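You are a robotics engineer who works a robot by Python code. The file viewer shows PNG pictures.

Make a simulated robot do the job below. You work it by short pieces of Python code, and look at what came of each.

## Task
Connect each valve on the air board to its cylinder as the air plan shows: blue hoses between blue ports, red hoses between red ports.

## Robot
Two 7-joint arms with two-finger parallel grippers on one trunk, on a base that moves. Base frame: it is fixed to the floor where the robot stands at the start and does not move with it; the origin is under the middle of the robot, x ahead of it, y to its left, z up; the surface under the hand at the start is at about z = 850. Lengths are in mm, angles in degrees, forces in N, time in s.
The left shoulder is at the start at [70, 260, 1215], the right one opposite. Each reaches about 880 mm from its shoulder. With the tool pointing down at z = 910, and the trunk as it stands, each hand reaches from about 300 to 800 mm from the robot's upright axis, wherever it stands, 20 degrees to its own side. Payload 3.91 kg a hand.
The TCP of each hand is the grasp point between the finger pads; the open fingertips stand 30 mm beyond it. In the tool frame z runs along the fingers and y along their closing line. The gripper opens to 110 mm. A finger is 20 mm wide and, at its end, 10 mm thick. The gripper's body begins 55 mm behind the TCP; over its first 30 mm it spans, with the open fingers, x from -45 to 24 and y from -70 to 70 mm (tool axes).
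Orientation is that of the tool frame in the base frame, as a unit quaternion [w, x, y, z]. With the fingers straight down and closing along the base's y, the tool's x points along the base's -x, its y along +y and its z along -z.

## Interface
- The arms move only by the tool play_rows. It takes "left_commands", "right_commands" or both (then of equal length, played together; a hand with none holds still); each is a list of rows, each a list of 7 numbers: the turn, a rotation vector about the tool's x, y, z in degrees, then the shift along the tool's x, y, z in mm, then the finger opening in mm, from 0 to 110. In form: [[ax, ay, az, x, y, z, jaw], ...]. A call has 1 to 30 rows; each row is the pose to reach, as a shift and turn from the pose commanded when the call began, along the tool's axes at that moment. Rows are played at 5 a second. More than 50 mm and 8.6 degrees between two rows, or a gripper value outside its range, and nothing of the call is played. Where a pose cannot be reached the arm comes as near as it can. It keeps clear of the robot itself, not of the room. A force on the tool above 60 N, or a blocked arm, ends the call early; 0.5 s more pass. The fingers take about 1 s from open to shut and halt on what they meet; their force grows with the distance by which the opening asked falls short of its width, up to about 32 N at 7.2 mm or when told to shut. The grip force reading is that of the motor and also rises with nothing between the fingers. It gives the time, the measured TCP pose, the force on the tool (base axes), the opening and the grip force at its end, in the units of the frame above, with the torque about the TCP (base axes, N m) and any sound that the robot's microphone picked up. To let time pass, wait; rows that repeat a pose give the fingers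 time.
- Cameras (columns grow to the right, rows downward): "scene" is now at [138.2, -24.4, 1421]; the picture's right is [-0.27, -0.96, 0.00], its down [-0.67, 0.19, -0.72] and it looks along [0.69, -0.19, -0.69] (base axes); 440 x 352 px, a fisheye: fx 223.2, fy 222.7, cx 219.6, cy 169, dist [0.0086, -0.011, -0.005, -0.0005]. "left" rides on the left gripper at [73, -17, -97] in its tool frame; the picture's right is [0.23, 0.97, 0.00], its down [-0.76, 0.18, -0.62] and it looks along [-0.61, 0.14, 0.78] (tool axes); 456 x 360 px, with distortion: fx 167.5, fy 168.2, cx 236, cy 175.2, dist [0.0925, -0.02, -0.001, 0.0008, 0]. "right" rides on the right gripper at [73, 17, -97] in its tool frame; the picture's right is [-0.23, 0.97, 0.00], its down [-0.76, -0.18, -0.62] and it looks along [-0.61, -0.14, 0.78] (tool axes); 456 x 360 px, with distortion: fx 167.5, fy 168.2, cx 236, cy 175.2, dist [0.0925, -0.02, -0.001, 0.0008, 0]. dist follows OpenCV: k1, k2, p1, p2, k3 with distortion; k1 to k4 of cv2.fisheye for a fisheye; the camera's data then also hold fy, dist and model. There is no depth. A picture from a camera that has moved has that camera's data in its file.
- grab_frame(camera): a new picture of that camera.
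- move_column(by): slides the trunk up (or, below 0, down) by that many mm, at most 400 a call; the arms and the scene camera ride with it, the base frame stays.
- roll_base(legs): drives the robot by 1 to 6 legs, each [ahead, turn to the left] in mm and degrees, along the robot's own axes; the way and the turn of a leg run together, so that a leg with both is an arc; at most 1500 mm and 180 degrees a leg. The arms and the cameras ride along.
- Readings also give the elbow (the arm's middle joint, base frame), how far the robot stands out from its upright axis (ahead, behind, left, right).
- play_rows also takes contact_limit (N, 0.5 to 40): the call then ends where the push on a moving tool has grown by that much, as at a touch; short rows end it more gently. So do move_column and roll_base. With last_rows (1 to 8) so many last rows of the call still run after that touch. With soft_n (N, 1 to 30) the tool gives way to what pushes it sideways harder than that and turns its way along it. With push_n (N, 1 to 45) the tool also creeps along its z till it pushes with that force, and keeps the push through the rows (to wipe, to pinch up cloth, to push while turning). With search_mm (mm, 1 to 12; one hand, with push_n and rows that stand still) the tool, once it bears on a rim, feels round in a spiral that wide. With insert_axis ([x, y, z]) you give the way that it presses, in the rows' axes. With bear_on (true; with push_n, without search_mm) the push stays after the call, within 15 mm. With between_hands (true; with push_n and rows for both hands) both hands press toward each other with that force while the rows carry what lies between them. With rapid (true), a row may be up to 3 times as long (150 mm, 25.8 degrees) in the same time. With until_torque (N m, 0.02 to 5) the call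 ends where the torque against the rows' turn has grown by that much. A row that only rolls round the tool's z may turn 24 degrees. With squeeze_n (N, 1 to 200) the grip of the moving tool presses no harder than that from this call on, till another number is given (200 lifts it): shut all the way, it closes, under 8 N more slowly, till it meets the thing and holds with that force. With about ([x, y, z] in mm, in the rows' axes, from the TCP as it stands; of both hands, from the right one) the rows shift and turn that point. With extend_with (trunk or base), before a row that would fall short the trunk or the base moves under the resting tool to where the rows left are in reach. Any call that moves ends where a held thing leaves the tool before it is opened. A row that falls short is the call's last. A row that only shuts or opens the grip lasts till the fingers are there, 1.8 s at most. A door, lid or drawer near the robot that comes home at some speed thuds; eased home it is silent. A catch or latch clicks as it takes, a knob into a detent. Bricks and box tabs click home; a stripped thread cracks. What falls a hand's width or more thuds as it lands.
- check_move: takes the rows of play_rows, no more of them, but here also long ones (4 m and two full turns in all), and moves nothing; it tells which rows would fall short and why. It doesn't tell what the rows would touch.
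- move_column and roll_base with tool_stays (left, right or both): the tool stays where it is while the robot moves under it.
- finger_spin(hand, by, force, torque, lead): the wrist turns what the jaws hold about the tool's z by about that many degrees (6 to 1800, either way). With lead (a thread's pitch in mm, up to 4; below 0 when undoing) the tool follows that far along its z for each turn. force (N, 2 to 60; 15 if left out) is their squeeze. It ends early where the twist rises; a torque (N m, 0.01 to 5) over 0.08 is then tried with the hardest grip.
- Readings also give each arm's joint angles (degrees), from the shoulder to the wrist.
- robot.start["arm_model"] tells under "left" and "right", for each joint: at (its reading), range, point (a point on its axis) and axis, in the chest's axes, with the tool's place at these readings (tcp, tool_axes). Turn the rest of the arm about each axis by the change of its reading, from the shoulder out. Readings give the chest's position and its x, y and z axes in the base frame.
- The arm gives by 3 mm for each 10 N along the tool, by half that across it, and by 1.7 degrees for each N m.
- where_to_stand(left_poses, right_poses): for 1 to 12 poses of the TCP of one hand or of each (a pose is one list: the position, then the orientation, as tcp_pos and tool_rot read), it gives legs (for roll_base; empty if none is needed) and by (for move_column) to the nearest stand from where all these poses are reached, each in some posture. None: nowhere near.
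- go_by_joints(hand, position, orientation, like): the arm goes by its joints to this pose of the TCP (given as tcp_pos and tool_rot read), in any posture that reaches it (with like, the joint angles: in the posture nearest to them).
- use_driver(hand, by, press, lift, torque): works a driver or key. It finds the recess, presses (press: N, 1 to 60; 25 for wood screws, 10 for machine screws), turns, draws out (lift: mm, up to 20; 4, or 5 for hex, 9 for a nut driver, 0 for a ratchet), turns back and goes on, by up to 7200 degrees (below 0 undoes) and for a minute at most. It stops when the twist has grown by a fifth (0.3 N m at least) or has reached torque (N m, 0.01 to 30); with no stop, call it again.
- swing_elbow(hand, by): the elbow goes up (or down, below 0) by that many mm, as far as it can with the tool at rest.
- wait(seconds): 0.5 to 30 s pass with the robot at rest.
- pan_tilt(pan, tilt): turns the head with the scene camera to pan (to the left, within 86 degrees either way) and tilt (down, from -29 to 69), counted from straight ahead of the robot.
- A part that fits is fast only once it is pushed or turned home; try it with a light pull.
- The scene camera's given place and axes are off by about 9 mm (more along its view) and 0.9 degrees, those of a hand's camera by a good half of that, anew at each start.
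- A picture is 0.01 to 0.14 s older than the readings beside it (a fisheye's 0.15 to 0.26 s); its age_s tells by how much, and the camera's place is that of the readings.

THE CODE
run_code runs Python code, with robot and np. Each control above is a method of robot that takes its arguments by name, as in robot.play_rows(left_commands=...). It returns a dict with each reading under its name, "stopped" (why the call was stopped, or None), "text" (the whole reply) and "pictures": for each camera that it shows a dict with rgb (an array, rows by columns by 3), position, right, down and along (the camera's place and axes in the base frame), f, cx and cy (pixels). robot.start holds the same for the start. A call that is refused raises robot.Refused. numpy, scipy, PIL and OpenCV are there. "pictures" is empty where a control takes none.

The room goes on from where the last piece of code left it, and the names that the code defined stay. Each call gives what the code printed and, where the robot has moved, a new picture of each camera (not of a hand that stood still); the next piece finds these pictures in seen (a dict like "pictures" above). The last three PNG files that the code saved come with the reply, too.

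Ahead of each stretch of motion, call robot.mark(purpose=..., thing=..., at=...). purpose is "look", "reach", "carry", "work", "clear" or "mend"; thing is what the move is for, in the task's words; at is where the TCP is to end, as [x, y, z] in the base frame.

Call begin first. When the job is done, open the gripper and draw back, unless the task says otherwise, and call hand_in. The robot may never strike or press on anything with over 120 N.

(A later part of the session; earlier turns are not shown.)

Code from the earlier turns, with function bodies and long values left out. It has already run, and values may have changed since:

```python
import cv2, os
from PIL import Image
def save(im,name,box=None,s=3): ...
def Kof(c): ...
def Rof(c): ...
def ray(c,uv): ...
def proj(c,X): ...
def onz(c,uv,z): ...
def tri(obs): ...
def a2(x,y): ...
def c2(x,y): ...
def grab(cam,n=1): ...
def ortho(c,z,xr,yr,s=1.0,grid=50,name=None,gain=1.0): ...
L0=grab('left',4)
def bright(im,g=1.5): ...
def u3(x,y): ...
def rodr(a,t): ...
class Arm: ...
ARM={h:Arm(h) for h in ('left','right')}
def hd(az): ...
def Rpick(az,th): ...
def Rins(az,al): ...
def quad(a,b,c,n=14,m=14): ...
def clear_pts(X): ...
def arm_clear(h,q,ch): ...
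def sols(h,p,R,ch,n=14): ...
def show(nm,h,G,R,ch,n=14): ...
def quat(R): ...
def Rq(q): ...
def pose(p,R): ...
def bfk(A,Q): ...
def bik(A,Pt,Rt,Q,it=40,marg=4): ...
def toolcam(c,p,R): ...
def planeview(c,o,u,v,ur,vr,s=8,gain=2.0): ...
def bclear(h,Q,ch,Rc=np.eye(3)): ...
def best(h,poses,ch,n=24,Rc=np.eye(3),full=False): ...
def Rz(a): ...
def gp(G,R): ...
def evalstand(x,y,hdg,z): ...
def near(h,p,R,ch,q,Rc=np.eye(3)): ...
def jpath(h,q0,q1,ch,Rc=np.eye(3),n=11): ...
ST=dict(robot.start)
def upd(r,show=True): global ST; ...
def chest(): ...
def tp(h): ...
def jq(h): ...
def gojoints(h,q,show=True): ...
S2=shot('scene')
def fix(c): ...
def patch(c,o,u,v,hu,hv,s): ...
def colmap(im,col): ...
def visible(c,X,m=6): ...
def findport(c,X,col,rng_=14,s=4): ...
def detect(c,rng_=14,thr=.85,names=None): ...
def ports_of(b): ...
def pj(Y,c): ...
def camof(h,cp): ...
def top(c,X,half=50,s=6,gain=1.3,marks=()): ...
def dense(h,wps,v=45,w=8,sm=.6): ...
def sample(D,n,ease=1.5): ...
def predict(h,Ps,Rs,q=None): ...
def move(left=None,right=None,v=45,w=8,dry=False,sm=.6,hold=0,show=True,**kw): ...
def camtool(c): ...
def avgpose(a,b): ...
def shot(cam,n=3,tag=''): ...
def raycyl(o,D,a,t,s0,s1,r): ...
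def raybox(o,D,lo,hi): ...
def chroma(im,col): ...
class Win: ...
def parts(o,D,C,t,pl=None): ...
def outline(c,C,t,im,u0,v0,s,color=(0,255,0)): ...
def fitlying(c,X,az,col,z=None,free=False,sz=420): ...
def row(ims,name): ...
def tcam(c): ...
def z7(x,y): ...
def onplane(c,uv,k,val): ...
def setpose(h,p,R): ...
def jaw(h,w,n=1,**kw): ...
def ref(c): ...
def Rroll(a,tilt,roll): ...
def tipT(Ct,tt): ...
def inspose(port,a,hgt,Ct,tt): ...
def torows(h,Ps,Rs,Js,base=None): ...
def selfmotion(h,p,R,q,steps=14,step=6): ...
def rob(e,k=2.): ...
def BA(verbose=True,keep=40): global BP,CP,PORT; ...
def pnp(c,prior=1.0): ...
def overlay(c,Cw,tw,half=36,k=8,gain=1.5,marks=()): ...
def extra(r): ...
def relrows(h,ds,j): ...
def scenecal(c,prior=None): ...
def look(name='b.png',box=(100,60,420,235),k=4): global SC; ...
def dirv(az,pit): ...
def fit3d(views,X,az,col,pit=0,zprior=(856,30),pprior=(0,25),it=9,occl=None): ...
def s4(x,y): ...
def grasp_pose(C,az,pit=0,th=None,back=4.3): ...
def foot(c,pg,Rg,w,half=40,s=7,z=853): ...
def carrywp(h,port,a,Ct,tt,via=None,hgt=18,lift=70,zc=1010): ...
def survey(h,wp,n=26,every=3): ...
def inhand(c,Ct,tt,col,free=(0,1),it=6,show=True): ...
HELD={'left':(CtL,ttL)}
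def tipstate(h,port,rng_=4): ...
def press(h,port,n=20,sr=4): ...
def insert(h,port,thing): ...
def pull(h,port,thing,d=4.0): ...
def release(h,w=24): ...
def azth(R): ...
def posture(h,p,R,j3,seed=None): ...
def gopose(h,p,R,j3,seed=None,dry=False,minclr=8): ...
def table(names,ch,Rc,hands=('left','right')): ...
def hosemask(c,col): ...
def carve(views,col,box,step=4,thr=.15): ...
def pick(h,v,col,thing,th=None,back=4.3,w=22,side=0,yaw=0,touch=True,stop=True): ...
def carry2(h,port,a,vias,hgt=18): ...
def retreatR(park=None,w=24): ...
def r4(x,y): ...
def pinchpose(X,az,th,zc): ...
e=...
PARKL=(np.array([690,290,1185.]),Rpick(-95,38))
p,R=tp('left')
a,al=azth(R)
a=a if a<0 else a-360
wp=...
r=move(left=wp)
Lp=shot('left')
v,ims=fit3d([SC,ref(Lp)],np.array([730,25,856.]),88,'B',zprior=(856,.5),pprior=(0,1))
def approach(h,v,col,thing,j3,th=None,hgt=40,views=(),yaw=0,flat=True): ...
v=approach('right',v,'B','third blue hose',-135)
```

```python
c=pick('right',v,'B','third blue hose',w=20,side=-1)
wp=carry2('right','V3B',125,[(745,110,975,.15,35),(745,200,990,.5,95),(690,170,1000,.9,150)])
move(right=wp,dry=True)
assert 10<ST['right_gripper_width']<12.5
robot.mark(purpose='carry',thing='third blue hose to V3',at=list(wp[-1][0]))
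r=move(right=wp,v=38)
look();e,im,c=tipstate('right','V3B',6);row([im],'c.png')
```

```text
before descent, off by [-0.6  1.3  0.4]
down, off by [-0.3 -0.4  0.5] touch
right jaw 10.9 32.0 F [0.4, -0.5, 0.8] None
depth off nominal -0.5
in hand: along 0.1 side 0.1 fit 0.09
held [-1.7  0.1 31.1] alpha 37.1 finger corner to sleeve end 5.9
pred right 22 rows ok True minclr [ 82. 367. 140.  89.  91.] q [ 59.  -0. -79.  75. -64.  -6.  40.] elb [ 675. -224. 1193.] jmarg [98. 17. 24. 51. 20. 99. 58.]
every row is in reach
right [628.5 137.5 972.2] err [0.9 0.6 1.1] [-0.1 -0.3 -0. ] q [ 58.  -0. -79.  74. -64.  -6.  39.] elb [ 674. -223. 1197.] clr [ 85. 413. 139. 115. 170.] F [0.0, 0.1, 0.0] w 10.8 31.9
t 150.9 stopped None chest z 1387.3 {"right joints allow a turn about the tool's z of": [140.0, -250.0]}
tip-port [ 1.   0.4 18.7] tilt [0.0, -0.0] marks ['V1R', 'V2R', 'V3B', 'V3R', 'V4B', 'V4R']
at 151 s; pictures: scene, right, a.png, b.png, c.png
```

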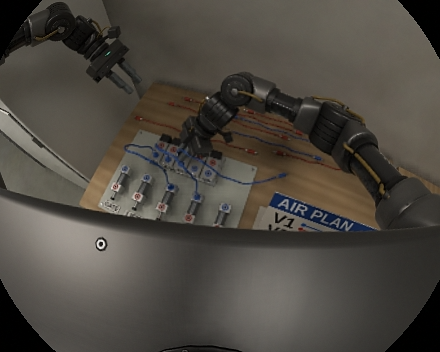

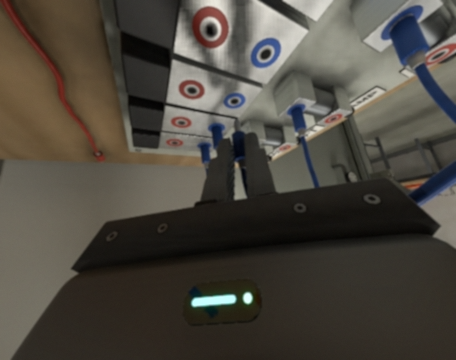

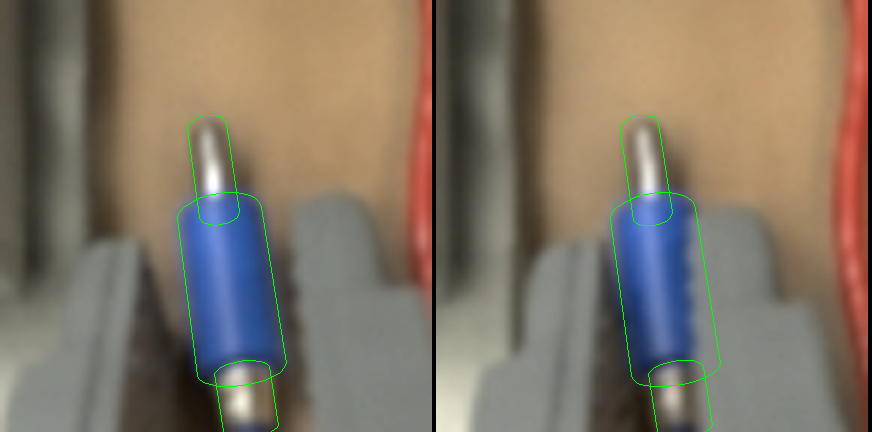

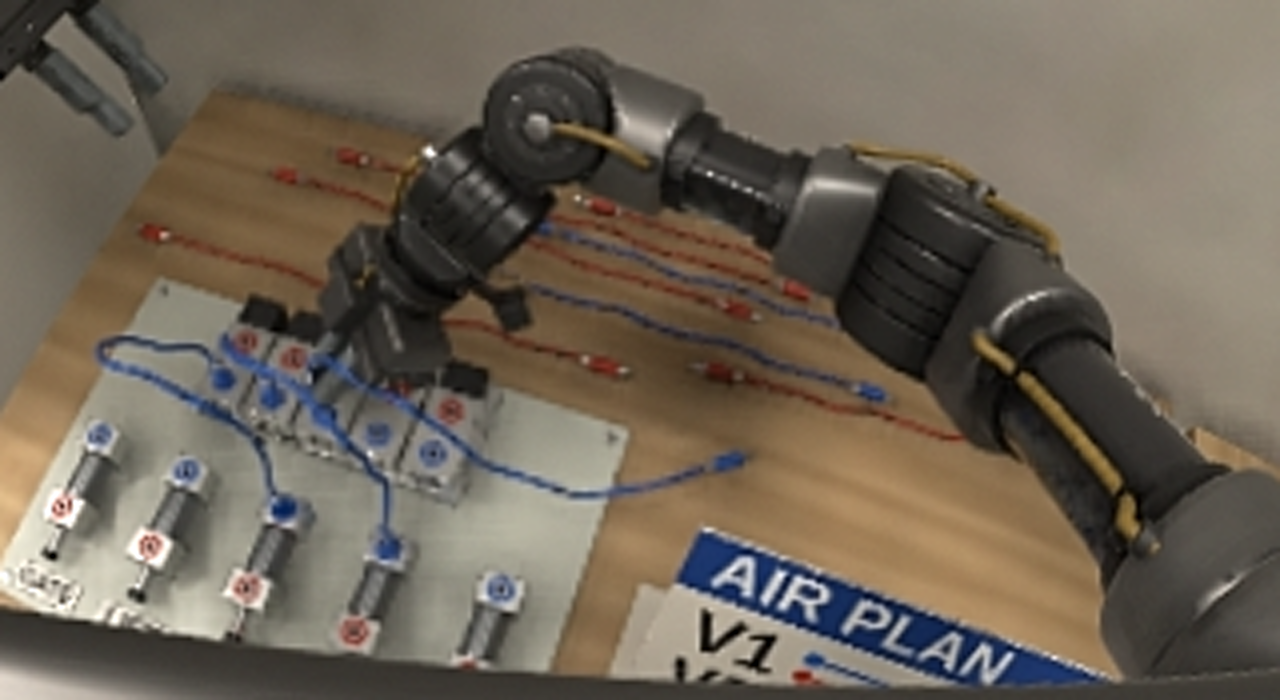

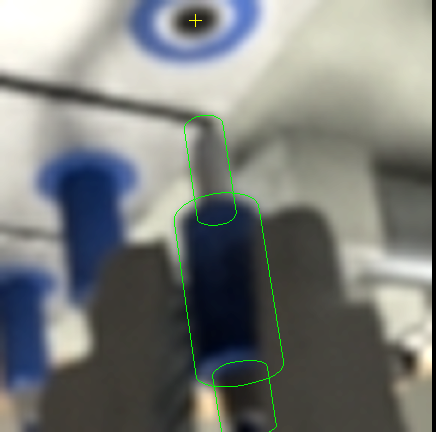

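```python
def seat(h,port,thing):
    r,e=insert(h,port,thing+' into '+port[:-1])
    if not('snap' in str(r.get('heard')) and e[2]<-12): print('NOT SEATED');return False
    r,e2,im=pull(h,port,thing+' in '+port[:-1])
    ok=r[h+'_mean force'][2]<-3.5 and e2[2]<-11.5;print('holds' if ok else 'CHECK');return ok
if seat('right','V3B','third blue hose'):
    PARKR=(np.array([770,-290,1120.]),Rpick(92,33))
    wp=retreatR();move(right=wp,dry=True)
    robot.mark(purpose='clear',thing='third blue hose in V3',at=list(PARKR[0]))
    release('right');r=move(right=wp)
    look();Rp=shot('right');print(len(detect(Rp,5)));save(bright(Rp['rgb'],1.3),'c.png',(60,0,400,220),4)
```

```text
tip-port [ 1.   0.4 18.7] tilt [0.0, -0.0] marks ['V1R', 'V2R', 'V3B', 'V3R', 'V4B', 'V4R']
tip-port [-0.6 -0.3  2. ] tilt [0.0, -0.0] marks ['V2R', 'V3B', 'V3R', 'V4B', 'V4R']
{'left_mean force': [-0.12, 0.0, -0.05], 'right_mean force': [0.7, -1.39, 7.13], 'the right tool went since the first touch': [2.5, -2.0, -10.6]} | stopped in row 3 (right hand): it sank and bears again, or is held from two sides; the commanded pose is now the measured one 156.1 [-1.2, -2.1, 1.2] 10.8
tip-port [  1.3  -1.7 -10.8] tilt [-0.01, 0.01] marks ['V2R', 'V3R', 'V4B', 'V4R']
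NOT SEATED
at 156 s; pictures: scene, right, a.png
```

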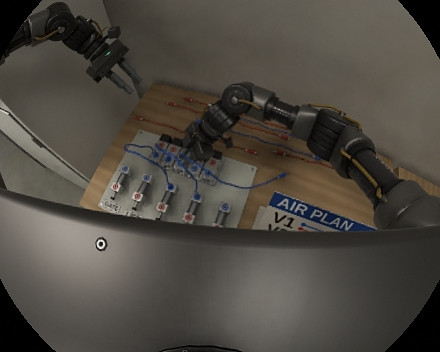

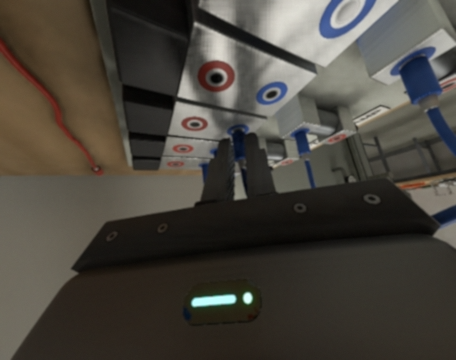

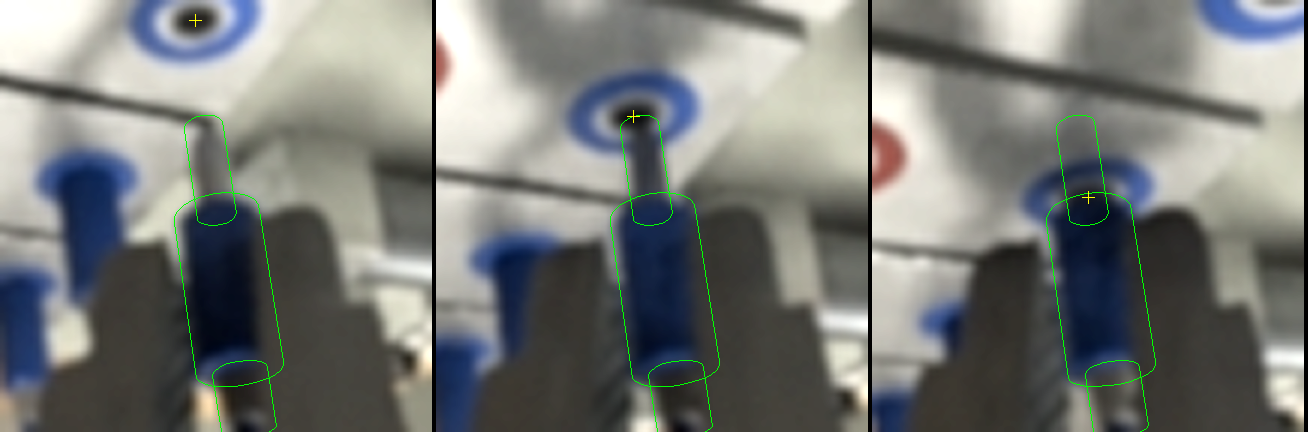

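```python
robot.mark(purpose='work',thing='third blue hose into V3',at=list(tp('right')[0]-[0,0,4]))
r=press('right','V3B',n=27,sr=1)
e,im,c=tipstate('right','V3B');row([im],'a.png')
```

```text
{'left_mean force': [0.01, -0.02, -0.02], 'right_mean force': [-2.39, -1.4, 7.75], 'the right tool went since the first touch': [0.7, -0.7, -3.6], 'heard': 'snap'} | stopped in row 3 (right hand): it sank and bears again, or is held from two sides; the commanded pose is now the measured one 171.6 [-1.9, -0.2, 2.0] 10.8
tip-port [  1.   -0.9 -13.4] tilt [-0.03, 0.05] marks ['V3R', 'V4B', 'V4R', 'V5B']
at 172 s; pictures: scene, right, a.png
```

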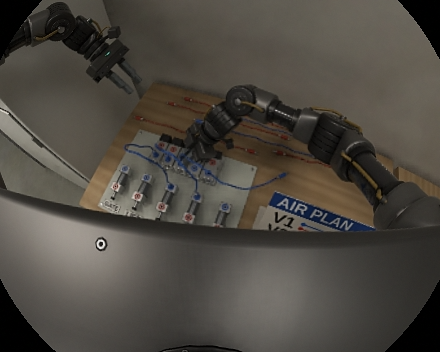

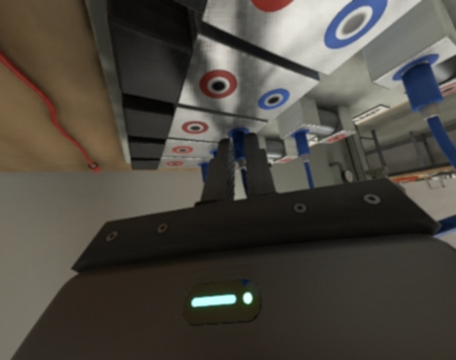

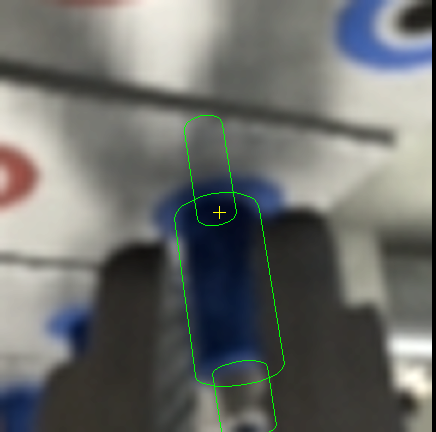

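```python
_press=press
def press(h,port,n=27,sr=4): return _press(h,port,n,sr)
r,e2,im=pull('right','V3B','third blue hose in V3')
if r['right_mean force'][2]<-3.5 and e2[2]<-12:
    PARKR=(np.array([770,-290,1120.]),Rpick(92,33))
    wp=retreatR();move(right=wp,dry=True)
    robot.mark(purpose='clear',thing='third blue hose in V3',at=list(PARKR[0]))
    release('right');r=move(right=wp)
    look();Rp=shot('right');print(len(detect(Rp,5)));save(bright(Rp['rgb'],1.3),'c.png',(60,0,400,220),4)
```

```text
pull [-3.65, -0.18, -5.1] [-4.2, -0.2, -4.5] None None
tip-port [  0.9  -1.  -13.5] tilt [-0.02, 0.04] marks ['V2R', 'V3R', 'V4B', 'V4R', 'V5B']
pred right 22 rows ok True minclr [ 76. 430. 140. 180.  73.] q [  80.   65.  -85.  112.  -60.   13. -122.] elb [ 612. -608. 1358.] jmarg [ 90.  25.  62.  32.  18. 102.  50.]
every row is in reach
open 23.8 [0.1, 0.7, -0.5]
right [ 771.  -290.3 1121.9] err [ 1.  -0.3  1.9] [ 0.1  0.  -0.1] q [  78.   66.  -82.  112.  -62.   13. -122.] elb [ 612. -609. 1355.] clr [177. 831. 310. 361.  79.] F [0.4, 1.0, -0.1] w 25.5 0.2
t 178.2 stopped None chest z 1387.9 {"right joints allow a turn about the tool's z of": [290.0, -50.0]}
2
at 178 s; pictures: scene, right, b.png, c.png
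```

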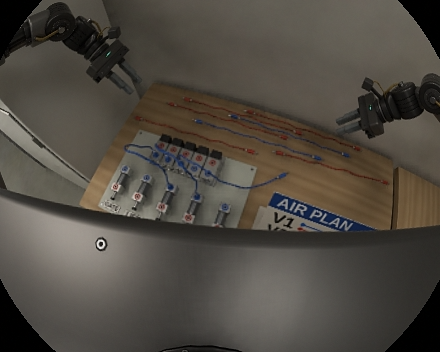

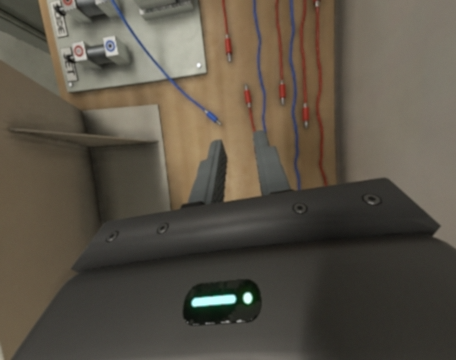

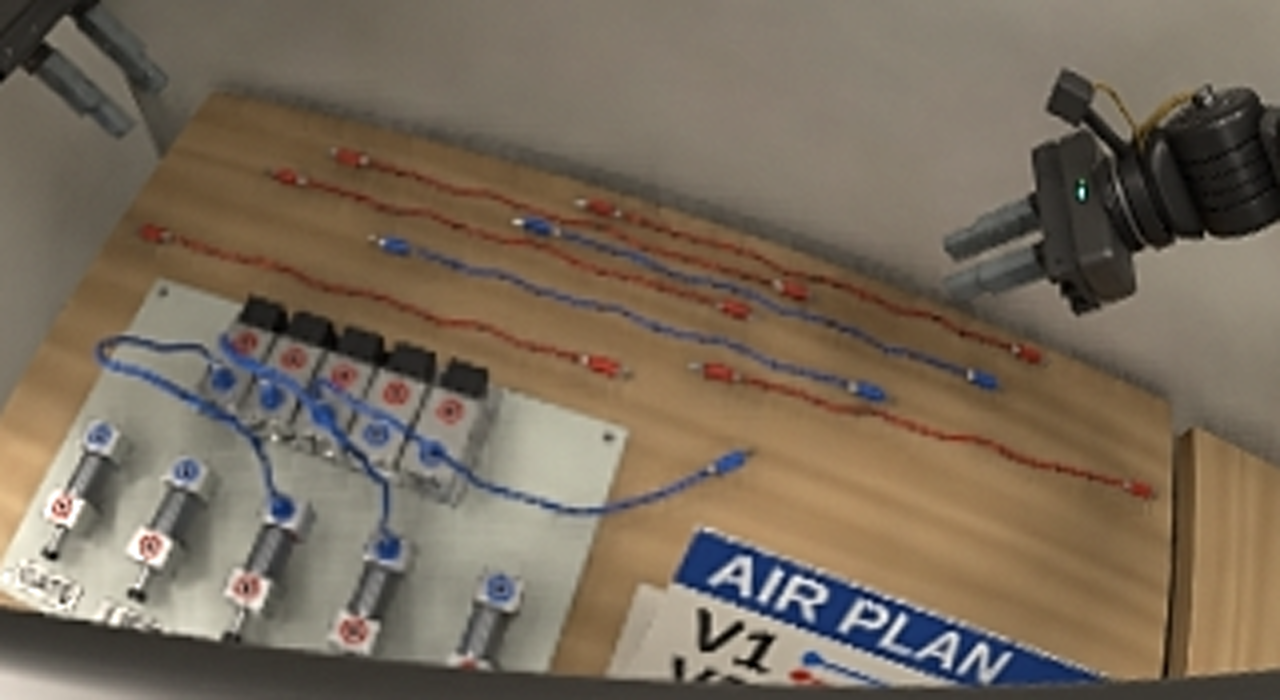

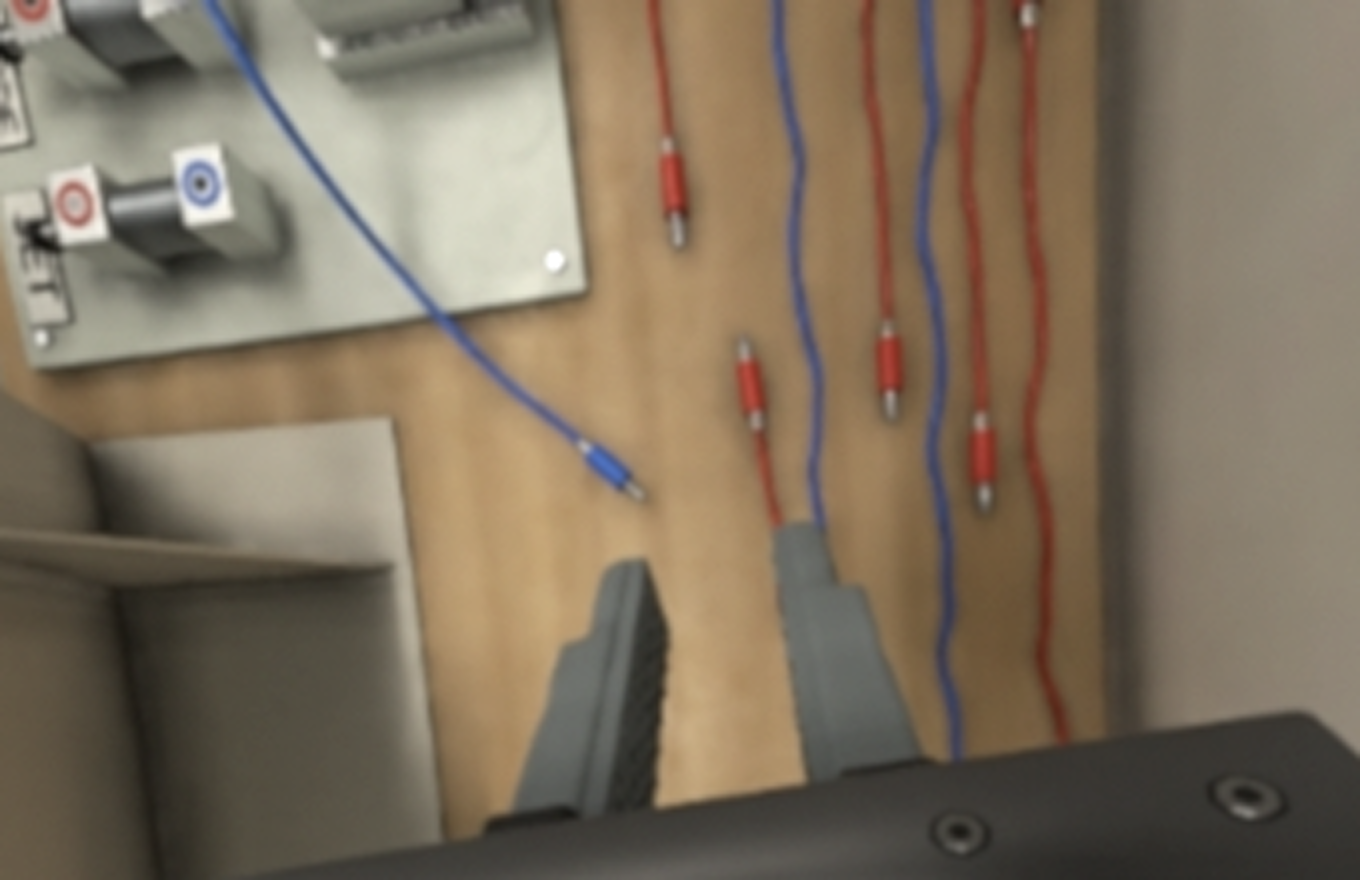

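```python
dR=ref(Rp);X4=onz(SC,s4(731,463),856);v,ims=fit3d([dR,SC],X4,-45,'B',zprior=(856.5,2),pprior=(0,4));row(ims,'a.png')
for yaw in (0,-18):
    pg,Rg=grasp_pose(v[:3],v[3]+yaw,v[4],51);q=gopose('left',pg+[0,0,40],Rg,-132,dry=True)
    Q,ok,c,e=predict('left',[pg],[Rg],q);t_,R_,ps,_=ARM['left'].fk(Q[0]);ch,Rc=chest();print('at grasp',Q[0].round(),c[0].round(),(ps[3:6]@Rc.T+ch).round().tolist())
```

```text
plug [ 693.5 -182.7  856.9  -49.4   -0.9] sd [0.2 0.3 0.7 0.7 2.7] fit [0.063, 0.048]
goto left [  68.   -7. -133.   89.    6.  -40.  -86.] elb [ 600.  191. 1228.] minclr [  9.  18. 139.  27. 136.] path [[738.0, 225.0, 1095.0], [763.0, 99.0, 994.0], [734.0, -55.0, 931.0]]
at grasp [  63.   -8. -136.   81.   10.  -36.  -88.] [ 14. 324. 125. -13. 243.] [[586.0, 180.0, 1200.0], [587.0, 12.0, 1038.0], [583.0, -54.0, 997.0]]
goto left [  69.   -4. -131.   84.    5.  -18.  -98.] elb [ 603.  211. 1236.] minclr [ 38.  18. 149.  27. 134.] path [[733.0, 227.0, 1105.0], [756.0, 105.0, 1007.0], [732.0, -45.0, 938.0]]
at grasp [  64.   -5. -133.   76.    7.  -14. -100.] [ 45. 303. 135. -13. 211.] [[589.0, 200.0, 1206.0], [623.0, 37.0, 1042.0], [629.0, -26.0, 997.0]]
at 178 s; pictures: a.png
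```

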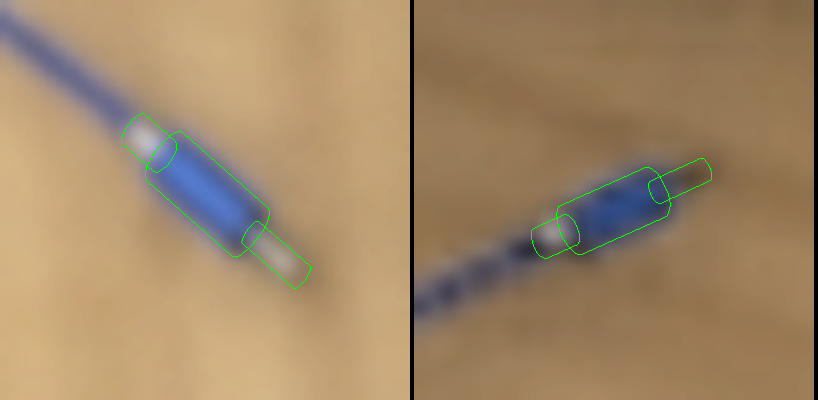

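```python
YAW=-18;pg,Rg=grasp_pose(v[:3],v[3]+YAW,v[4],51)
wp=[((735,120,1120),Rpick(-85,45),28),((715,-110,1010),Rpick(-72,50),28),(pg+[0,0,40],Rg,28)]
move(left=wp,dry=True)
```

```text
pred left 14 rows ok True minclr [ 38.  19. 143.  27. 157.] q [  60.    2. -114.   84.   -7.  -18. -111.] elb [ 574.  240. 1188.] jmarg [60. 25. 23. 42. 42. 73. 38.]
every row is in reach
at 178 s; pictures: scene
```

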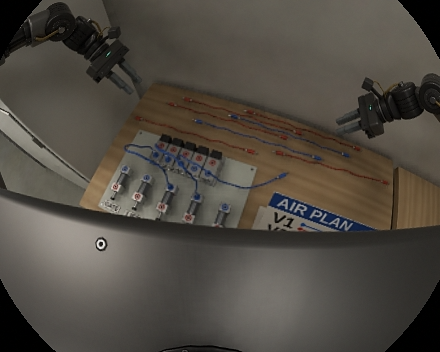

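```python
v=approach('left',v,'B','third blue hose, free end',-130,th=51,views=[dR,SC],yaw=YAW,flat=False);look()
```

```text
goto left [  69.   -4. -131.   84.    5.  -18.  -98.] elb [ 603.  211. 1236.] minclr [ 38.  18. 149.  27. 134.] path [[733.0, 227.0, 1105.0], [756.0, 105.0, 1007.0], [732.0, -45.0, 938.0]]
left [ 685.9 -161.8  916.6] q [  68.   -2. -128.   84.    3.  -18. -100.] elb [599.4, 217.6, 1225.9] F [1.0, -0.6, 0.3] t 180.7 None None
plug [ 694.2 -182.9  855.9  -49.8    1.1] sd [0.1 0.2 0.4 0.5 1.7] fit [0.086, 0.078, 0.052]
at 181 s; pictures: scene, left, c.png, b.png
```

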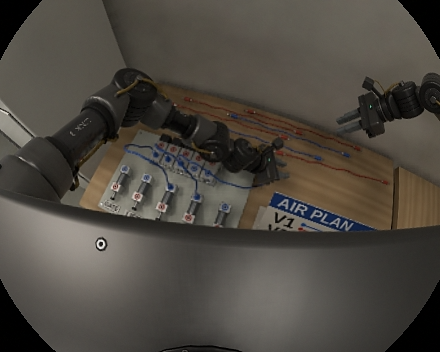

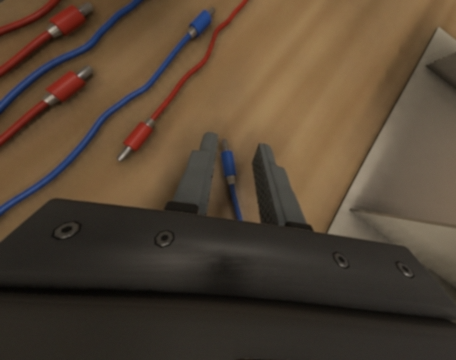

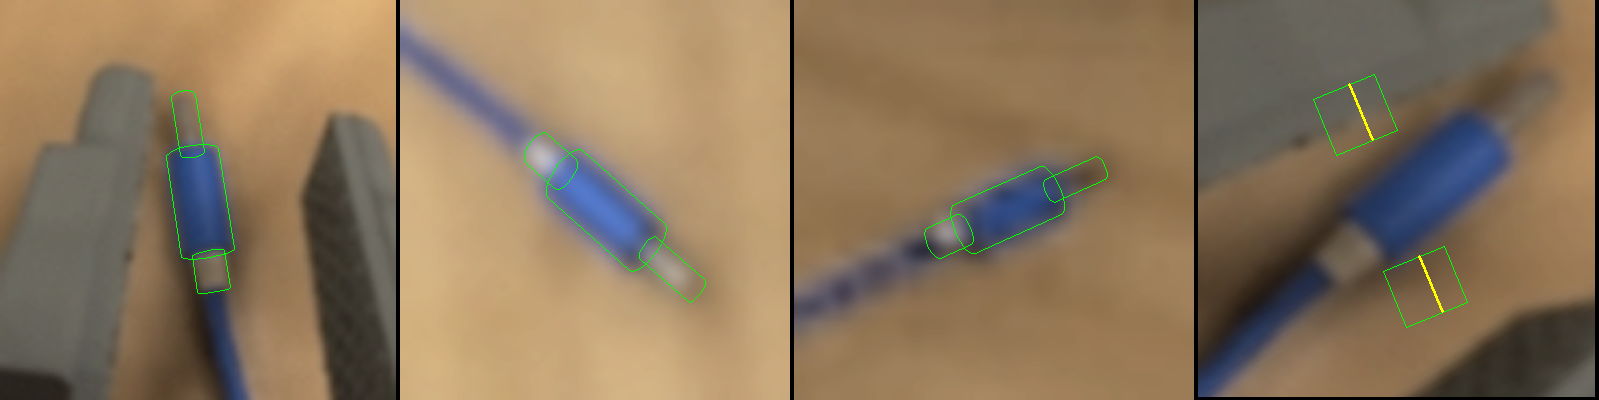

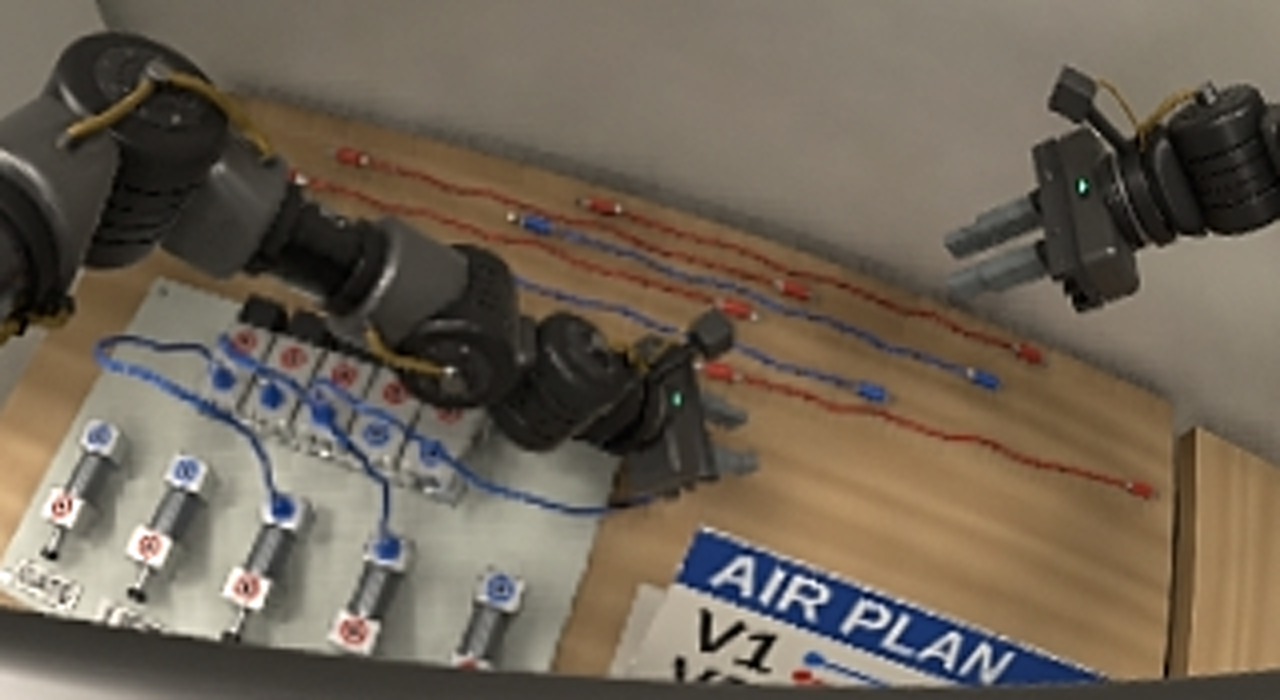

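```python
v[4]=0
c=pick('left',v,'B','third blue hose, free end',th=51,w=28,yaw=YAW)
def carry3(h,port,a,vias,hgt=18,up=25):
    """vias: (x,y,z,heading,tilt,roll)"""
    sg=1 if h=='right' else -1;p,R=tp(h);p1,R1=inspose(port,a,hgt,*HELD[h]);al=azth(R1)[1]
    return [(p+[0,0,30],R,0)]+[(np.array(w_[:3],float),Rroll(w_[3],w_[4] or al,sg*w_[5]),0) for w_ in vias]+[(p1+[0,0,up],R1,0),(p1,R1,0)]
for a in (-45,-60):
    wp=carry3('left','GATEB',a,[(700,-90,1000,-75,46,30),(710,50,1110,-85,40,95),(690,220,1165,-80,0,150),(590,360,1110,a-8,0,175)],up=50)
    move(left=wp,dry=True)
```

```text
before descent, off by [-1.2 -1.5 -0. ]
down, off by [-0.2  1.9  0.3] touch
left jaw 10.8 31.7 F [1.3, 0.7, 0.5] None
depth off nominal -0.3
in hand: along 2.1 side 0.2 fit 0.07
held [-0.1  0.2 32.6] alpha 39.0 finger corner to sleeve end 7.8
pred left 30 rows ok True minclr [ 46.   5. 144.   7. 155.] q [  64.   79. -113.  116.  -12.   -2.   53.] elb [ 261.  561. 1332.] jmarg [76. 22. 22. 22. 35. 95. 69.]
every row is in reach
pred left 28 rows ok True minclr [ 46.   6. 144.   7. 155.] q [  67.   76. -111.  110.  -22.   10.   43.] elb [ 281.  560. 1331.] jmarg [76. 22. 22. 28. 34. 94. 69.]
every row is in reach
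at 184 s; pictures: scene, left, a.png
```

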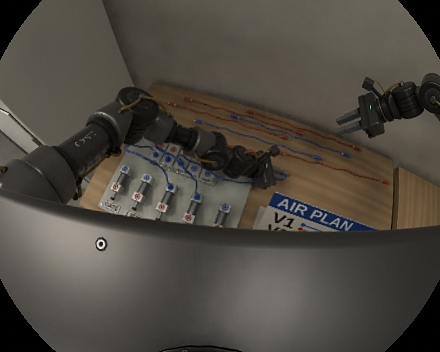

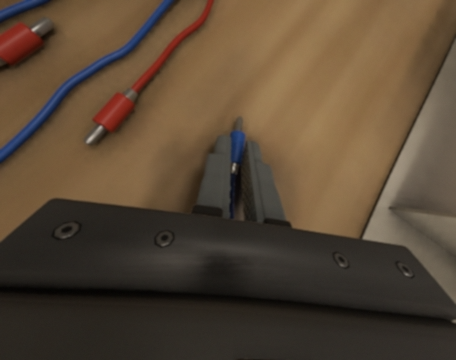

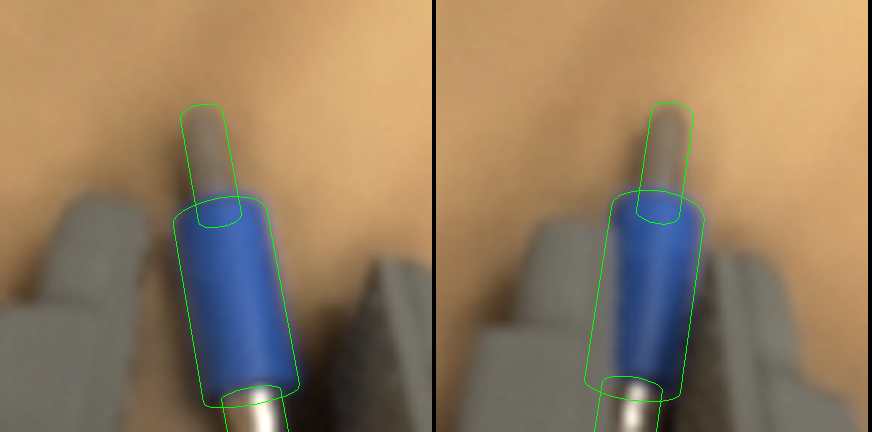

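```python
f0=fix(ref(L0))
print(onz(f0,u3(757,218),0),[(np.round(onplane(f0,u3(*p),0,484))).tolist() for p in [(830,400),(900,560),(960,690)]])
S2c=scenecal(S2)[0];im=bright(cv2.resize(S2['rgb'],None,fx=3,fy=3,interpolation=cv2.INTER_CUBIC),1.7)
for z in range(0,1600,100):
    u,w_=proj(S2c,(483,590,z));cv2.circle(im,(int(u*3+1),int(w_*3+1)),3,(0,255,0),-1)
    u,w_=proj(S2c,(960,562,z));cv2.circle(im,(int(u*3+1),int(w_*3+1)),3,(255,255,0),-1)
Image.fromarray(im[:800,:700]).save('a.png')
wp=carry3('left','GATEB',-55,[(700,-90,1000,-75,46,30),(710,50,1110,-85,40,95),(690,220,1165,-80,0,150),(590,350,1110,-60,0,175)],up=50)
Ps,Rs,Js=sample(dense('left',wp),28);Q,ok,c,e=predict('left',Ps,Rs)
for i in range(10,28,2): print(Ps[i].round(),e[i].round(),c[i].round())
```

```text
[491.2 605.3   0. ] [[484.0, 586.0, 905.0], [484.0, 584.0, 1088.0], [484.0, 584.0, 1161.0]]
[ 709.   40. 1102.] [ 566.  403. 1367.] [229. 102. 240. 237. 156.]
[ 706.   85. 1121.] [ 540.  436. 1378.] [272.  71. 253. 257. 172.]
[ 700.  132. 1137.] [ 510.  467. 1386.] [316.  41. 267. 272. 199.]
[ 695.  180. 1152.] [ 479.  492. 1394.] [353.  18. 278. 288. 212.]
[ 683.  227. 1160.] [ 442.  516. 1397.] [384.   4. 290. 297. 222.]
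[ 646.  277. 1141.] [ 378.  545. 1384.] [407.  25. 297. 277. 264.]
[ 607.  327. 1119.] [ 312.  561. 1375.] [408.  37. 296. 256. 311.]
[ 564.  354. 1067.] [ 265.  564. 1363.] [408.  48. 286. 205. 363.]
[533. 359. 986.] [ 264.  562. 1341.] [408.  59. 281. 123. 397.]
at 184 s; pictures: a.png
```

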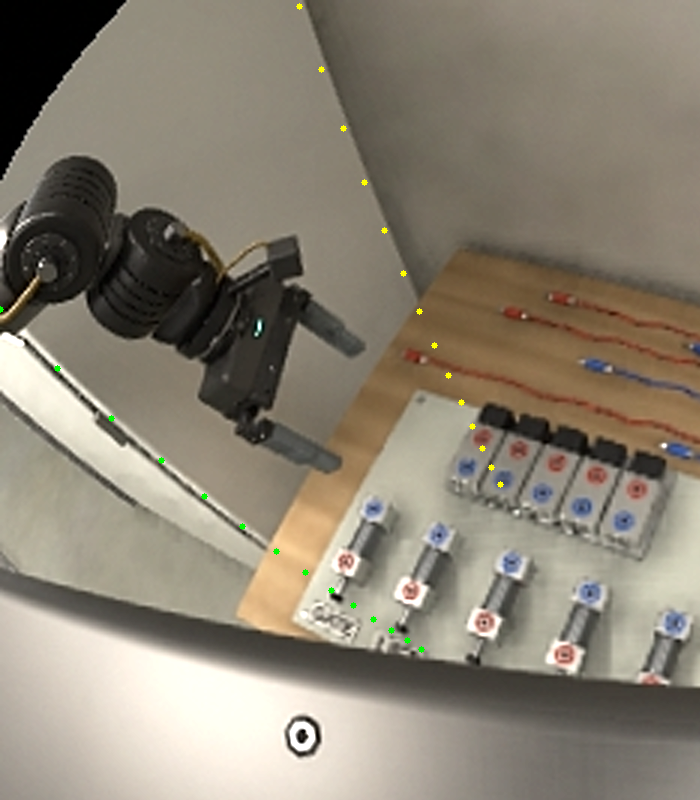

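```python
for hdg,dx in ((12,0),(17,0),(12,-35)):
    for z in (1385,1320):
        chx=np.array([241+dx,-83,z]);sh=chx+Rz(hdg)@np.array([70,260,0])
        a=best('left',[gp((x,y,856),Rpick(az_,51)) for x,y,az_ in ((770,-230,-65),(780,-270,-62),(720,-240,-65),(720,-280,-65))],chx,n=30,Rc=Rz(hdg))
        b=best('right',[gp((x,y,856),Rpick(az_,53)) for x,y,az_ in ((826,168,80),(888,42,75),(930,-12,65))],chx,n=30,Rc=Rz(hdg))
        print(hdg,dx,z,'corner',round(np.hypot(483-sh[0],588-sh[1])-380-71),'left',a[0].round(),a[1][:,1].round(),a[1][:,3].round(),'right',b[0].round())
```

```text
12 0 1385 corner 11 left [ -2. -99.  -2.   8.] [-13. -19. -19. -15.] [51. 39. 63. 55.] right [20. 31. 31.]
12 0 1320 corner 11 left [-2.  6. -2.  9.] [-19. -17. -12. -14.] [66. 57. 76. 70.] right [26. 31. 31.]
17 0 1385 corner 23 left [ -2. -99.  -2. -99.] [-19. -19. -19. -19.] [41. 38. 57. 48.] right [30. 31. 31.]
17 0 1320 corner 23 left [ -2. -99.  -2.   6.] [-16. -19. -19. -17.] [59. 51. 71. 63.] right [31. 31. 31.]
12 -35 1385 corner 29 left [ -2. -99.  -2.   5.] [-18. -19. -13. -18.] [36. 32. 54. 43.] right [-99.  29.  30.]
12 -35 1320 corner 29 left [-2.  4. -2.  9.] [-13. -19. -18. -14.] [56. 43. 68. 60.] right [20. 24. 24.]
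at 184 s; pictures: none, as the robot has not moved
```

```python
p,R=tp('left');p1,R1=inspose('GATEB',-55,18,*HELD['left'])
robot.mark(purpose='carry',thing='third blue hose to GATE',at=list(p1))
r=move(left=[(p+[0,0,30],R,0),((700,-130,985),Rroll(-78,47,-20),0)],v=35)
r=upd(robot.roll_base(legs=[[0,6]]))
al=azth(R1)[1]
wp=[((710,50,1110),Rroll(-85,40,-95),0),((690,220,1165),Rroll(-80,al,-150),0),((590,350,1110),Rroll(-60,al,-175),0),(p1+[0,0,50],R1,0),(p1,R1,0)]
move(left=wp,dry=True)
```

```text
left [ 700.7 -133.5  986.7] err [ 0.7 -3.5  1.7] [ 0.2 -0.1  0. ] q [  76.    4. -116.   91.  -16.   -8.  -83.] elb [ 612.  259. 1278.] clr [ 89. 244. 177. 107. 185.] F [0.3, -0.2, -0.7] w 10.8 32.4
t 185.8 stopped None chest z 1386.4 {"left joints allow a turn about the tool's z of": [110.0, -300.0]}
left [703.7 -85.7 986.2] q [  76.    4. -116.   91.  -15.   -8.  -83.] elb [ 574.  294. 1278.] F [0.5, -0.2, 0.5] w 10.8 31.8
right [ 789.5 -236.1 1121.5] q [  80.   66.  -84.  112.  -61.   13. -122.] elb [ 662. -567. 1357.] F [0.3, 0.9, 0.6] w 25.5 0.0
t 187.7 stopped None chest [240.6, -84.2, 1386.8] [241.8, -84.6, 17.9]
pred left 26 rows ok True minclr [133.  20. 180. 102. 155.] q [  61.   70. -100.  108.  -27.    6.   47.] elb [ 250.  555. 1306.] jmarg [80. 28. 32. 29. 30. 93. 93.]
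every row is in reach
at 188 s; pictures: scene, right, left
```

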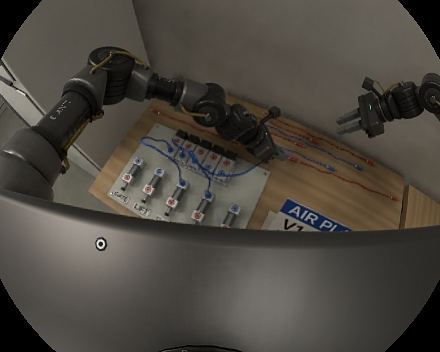

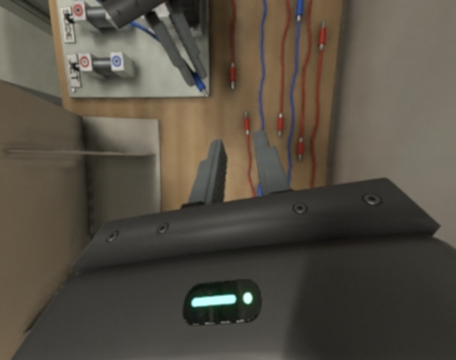

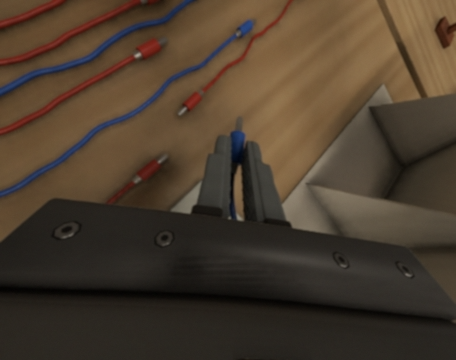

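```python
r=move(left=wp,v=40)
look('b.png',(60,80,280,225),6);e,im,c=tipstate('left','GATEB',7);row([im],'a.png')
```

```text
left [529.4 358.8 964.6] err [-2.1 -0.  -0.1] [-0.   0.2  0. ] q [  61.   70. -100.  109.  -28.    6.   47.] elb [ 252.  556. 1306.] clr [425.  59. 285. 101. 401.] F [-0.1, 0.4, -0.6] w 10.8 32.0
t 193.7 stopped None chest z 1386.1 {"left joints allow a turn about the tool's z of": [220.0, -120.0]}
tip-port [-2.9  0.3 19.2] tilt [-0.0, -0.0] marks ['GATEB', 'GATER', 'LIFTR']
at 194 s; pictures: scene, left, b.png, a.png
```

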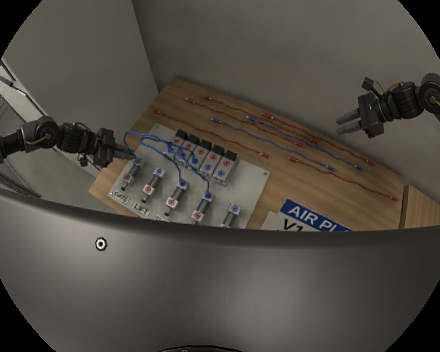

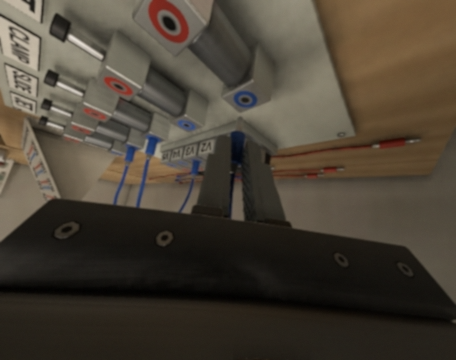

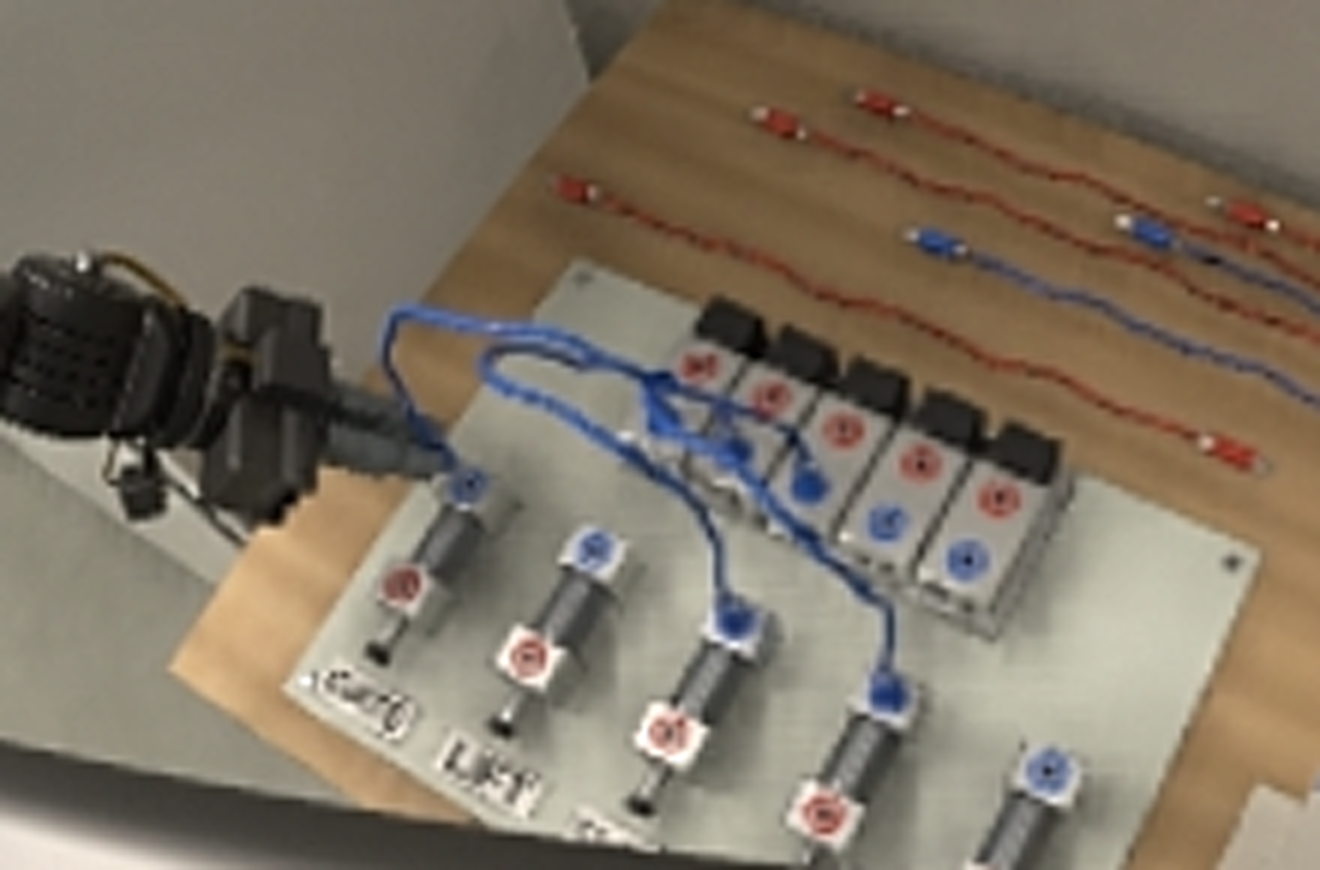

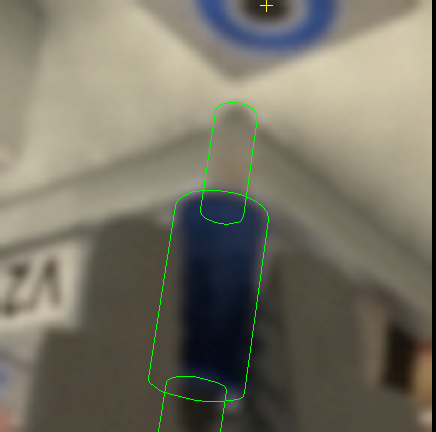

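```python
ok=seat('left','GATEB','third blue hose')
p,R=tp('left');a,al=azth(R)
wp=[(p-R[:,2]*40,R,24),(p-R[:,2]*50+[0,0,70],Rroll(a,al,-165),24),((560,340,1150),Rroll(-65,36,-110),26),((630,300,1185),Rroll(-80,36,-50),28),(PARKL[0],PARKL[1],30)]
move(left=wp,dry=True)
```

```text
tip-port [-2.9  0.4 19.3] tilt [-0.0, 0.0] marks ['GATEB', 'GATER', 'LIFTR']
tip-port [2.  0.5 3.1] tilt [-0.0, -0.0] marks ['GATEB', 'GATER', 'LIFTR']
{'left_mean force': [-1.24, 1.03, 7.6], 'right_mean force': [-0.03, -0.03, -0.14], 'the left tool went since the first touch': [-0.3, 1.3, -11.0], 'heard': 'snap'} | stopped in row 3 (left hand): it sank and bears again, or is held from two sides; the commanded pose is now the measured one 199.6 [-2.6, -3.0, 2.6] 10.8
tip-port [  0.7  -0.9 -14.4] tilt [0.02, -0.05] marks ['GATER']
pull [-0.86, -3.8, -7.96] [-1.7, -3.4, -9.7] None None
tip-port [  0.8  -1.4 -14.7] tilt [0.02, -0.04] marks ['GATER']
holds
pred left 29 rows ok True minclr [424.  19. 263.  81. 198.] q [ 101.   39. -106.   86.  -62.   43. -148.] elb [ 453.  487. 1436.] jmarg [69. 62. 41. 23. 22. 72. 24.]
every row is in reach
at 201 s; pictures: scene, left, a.png
```

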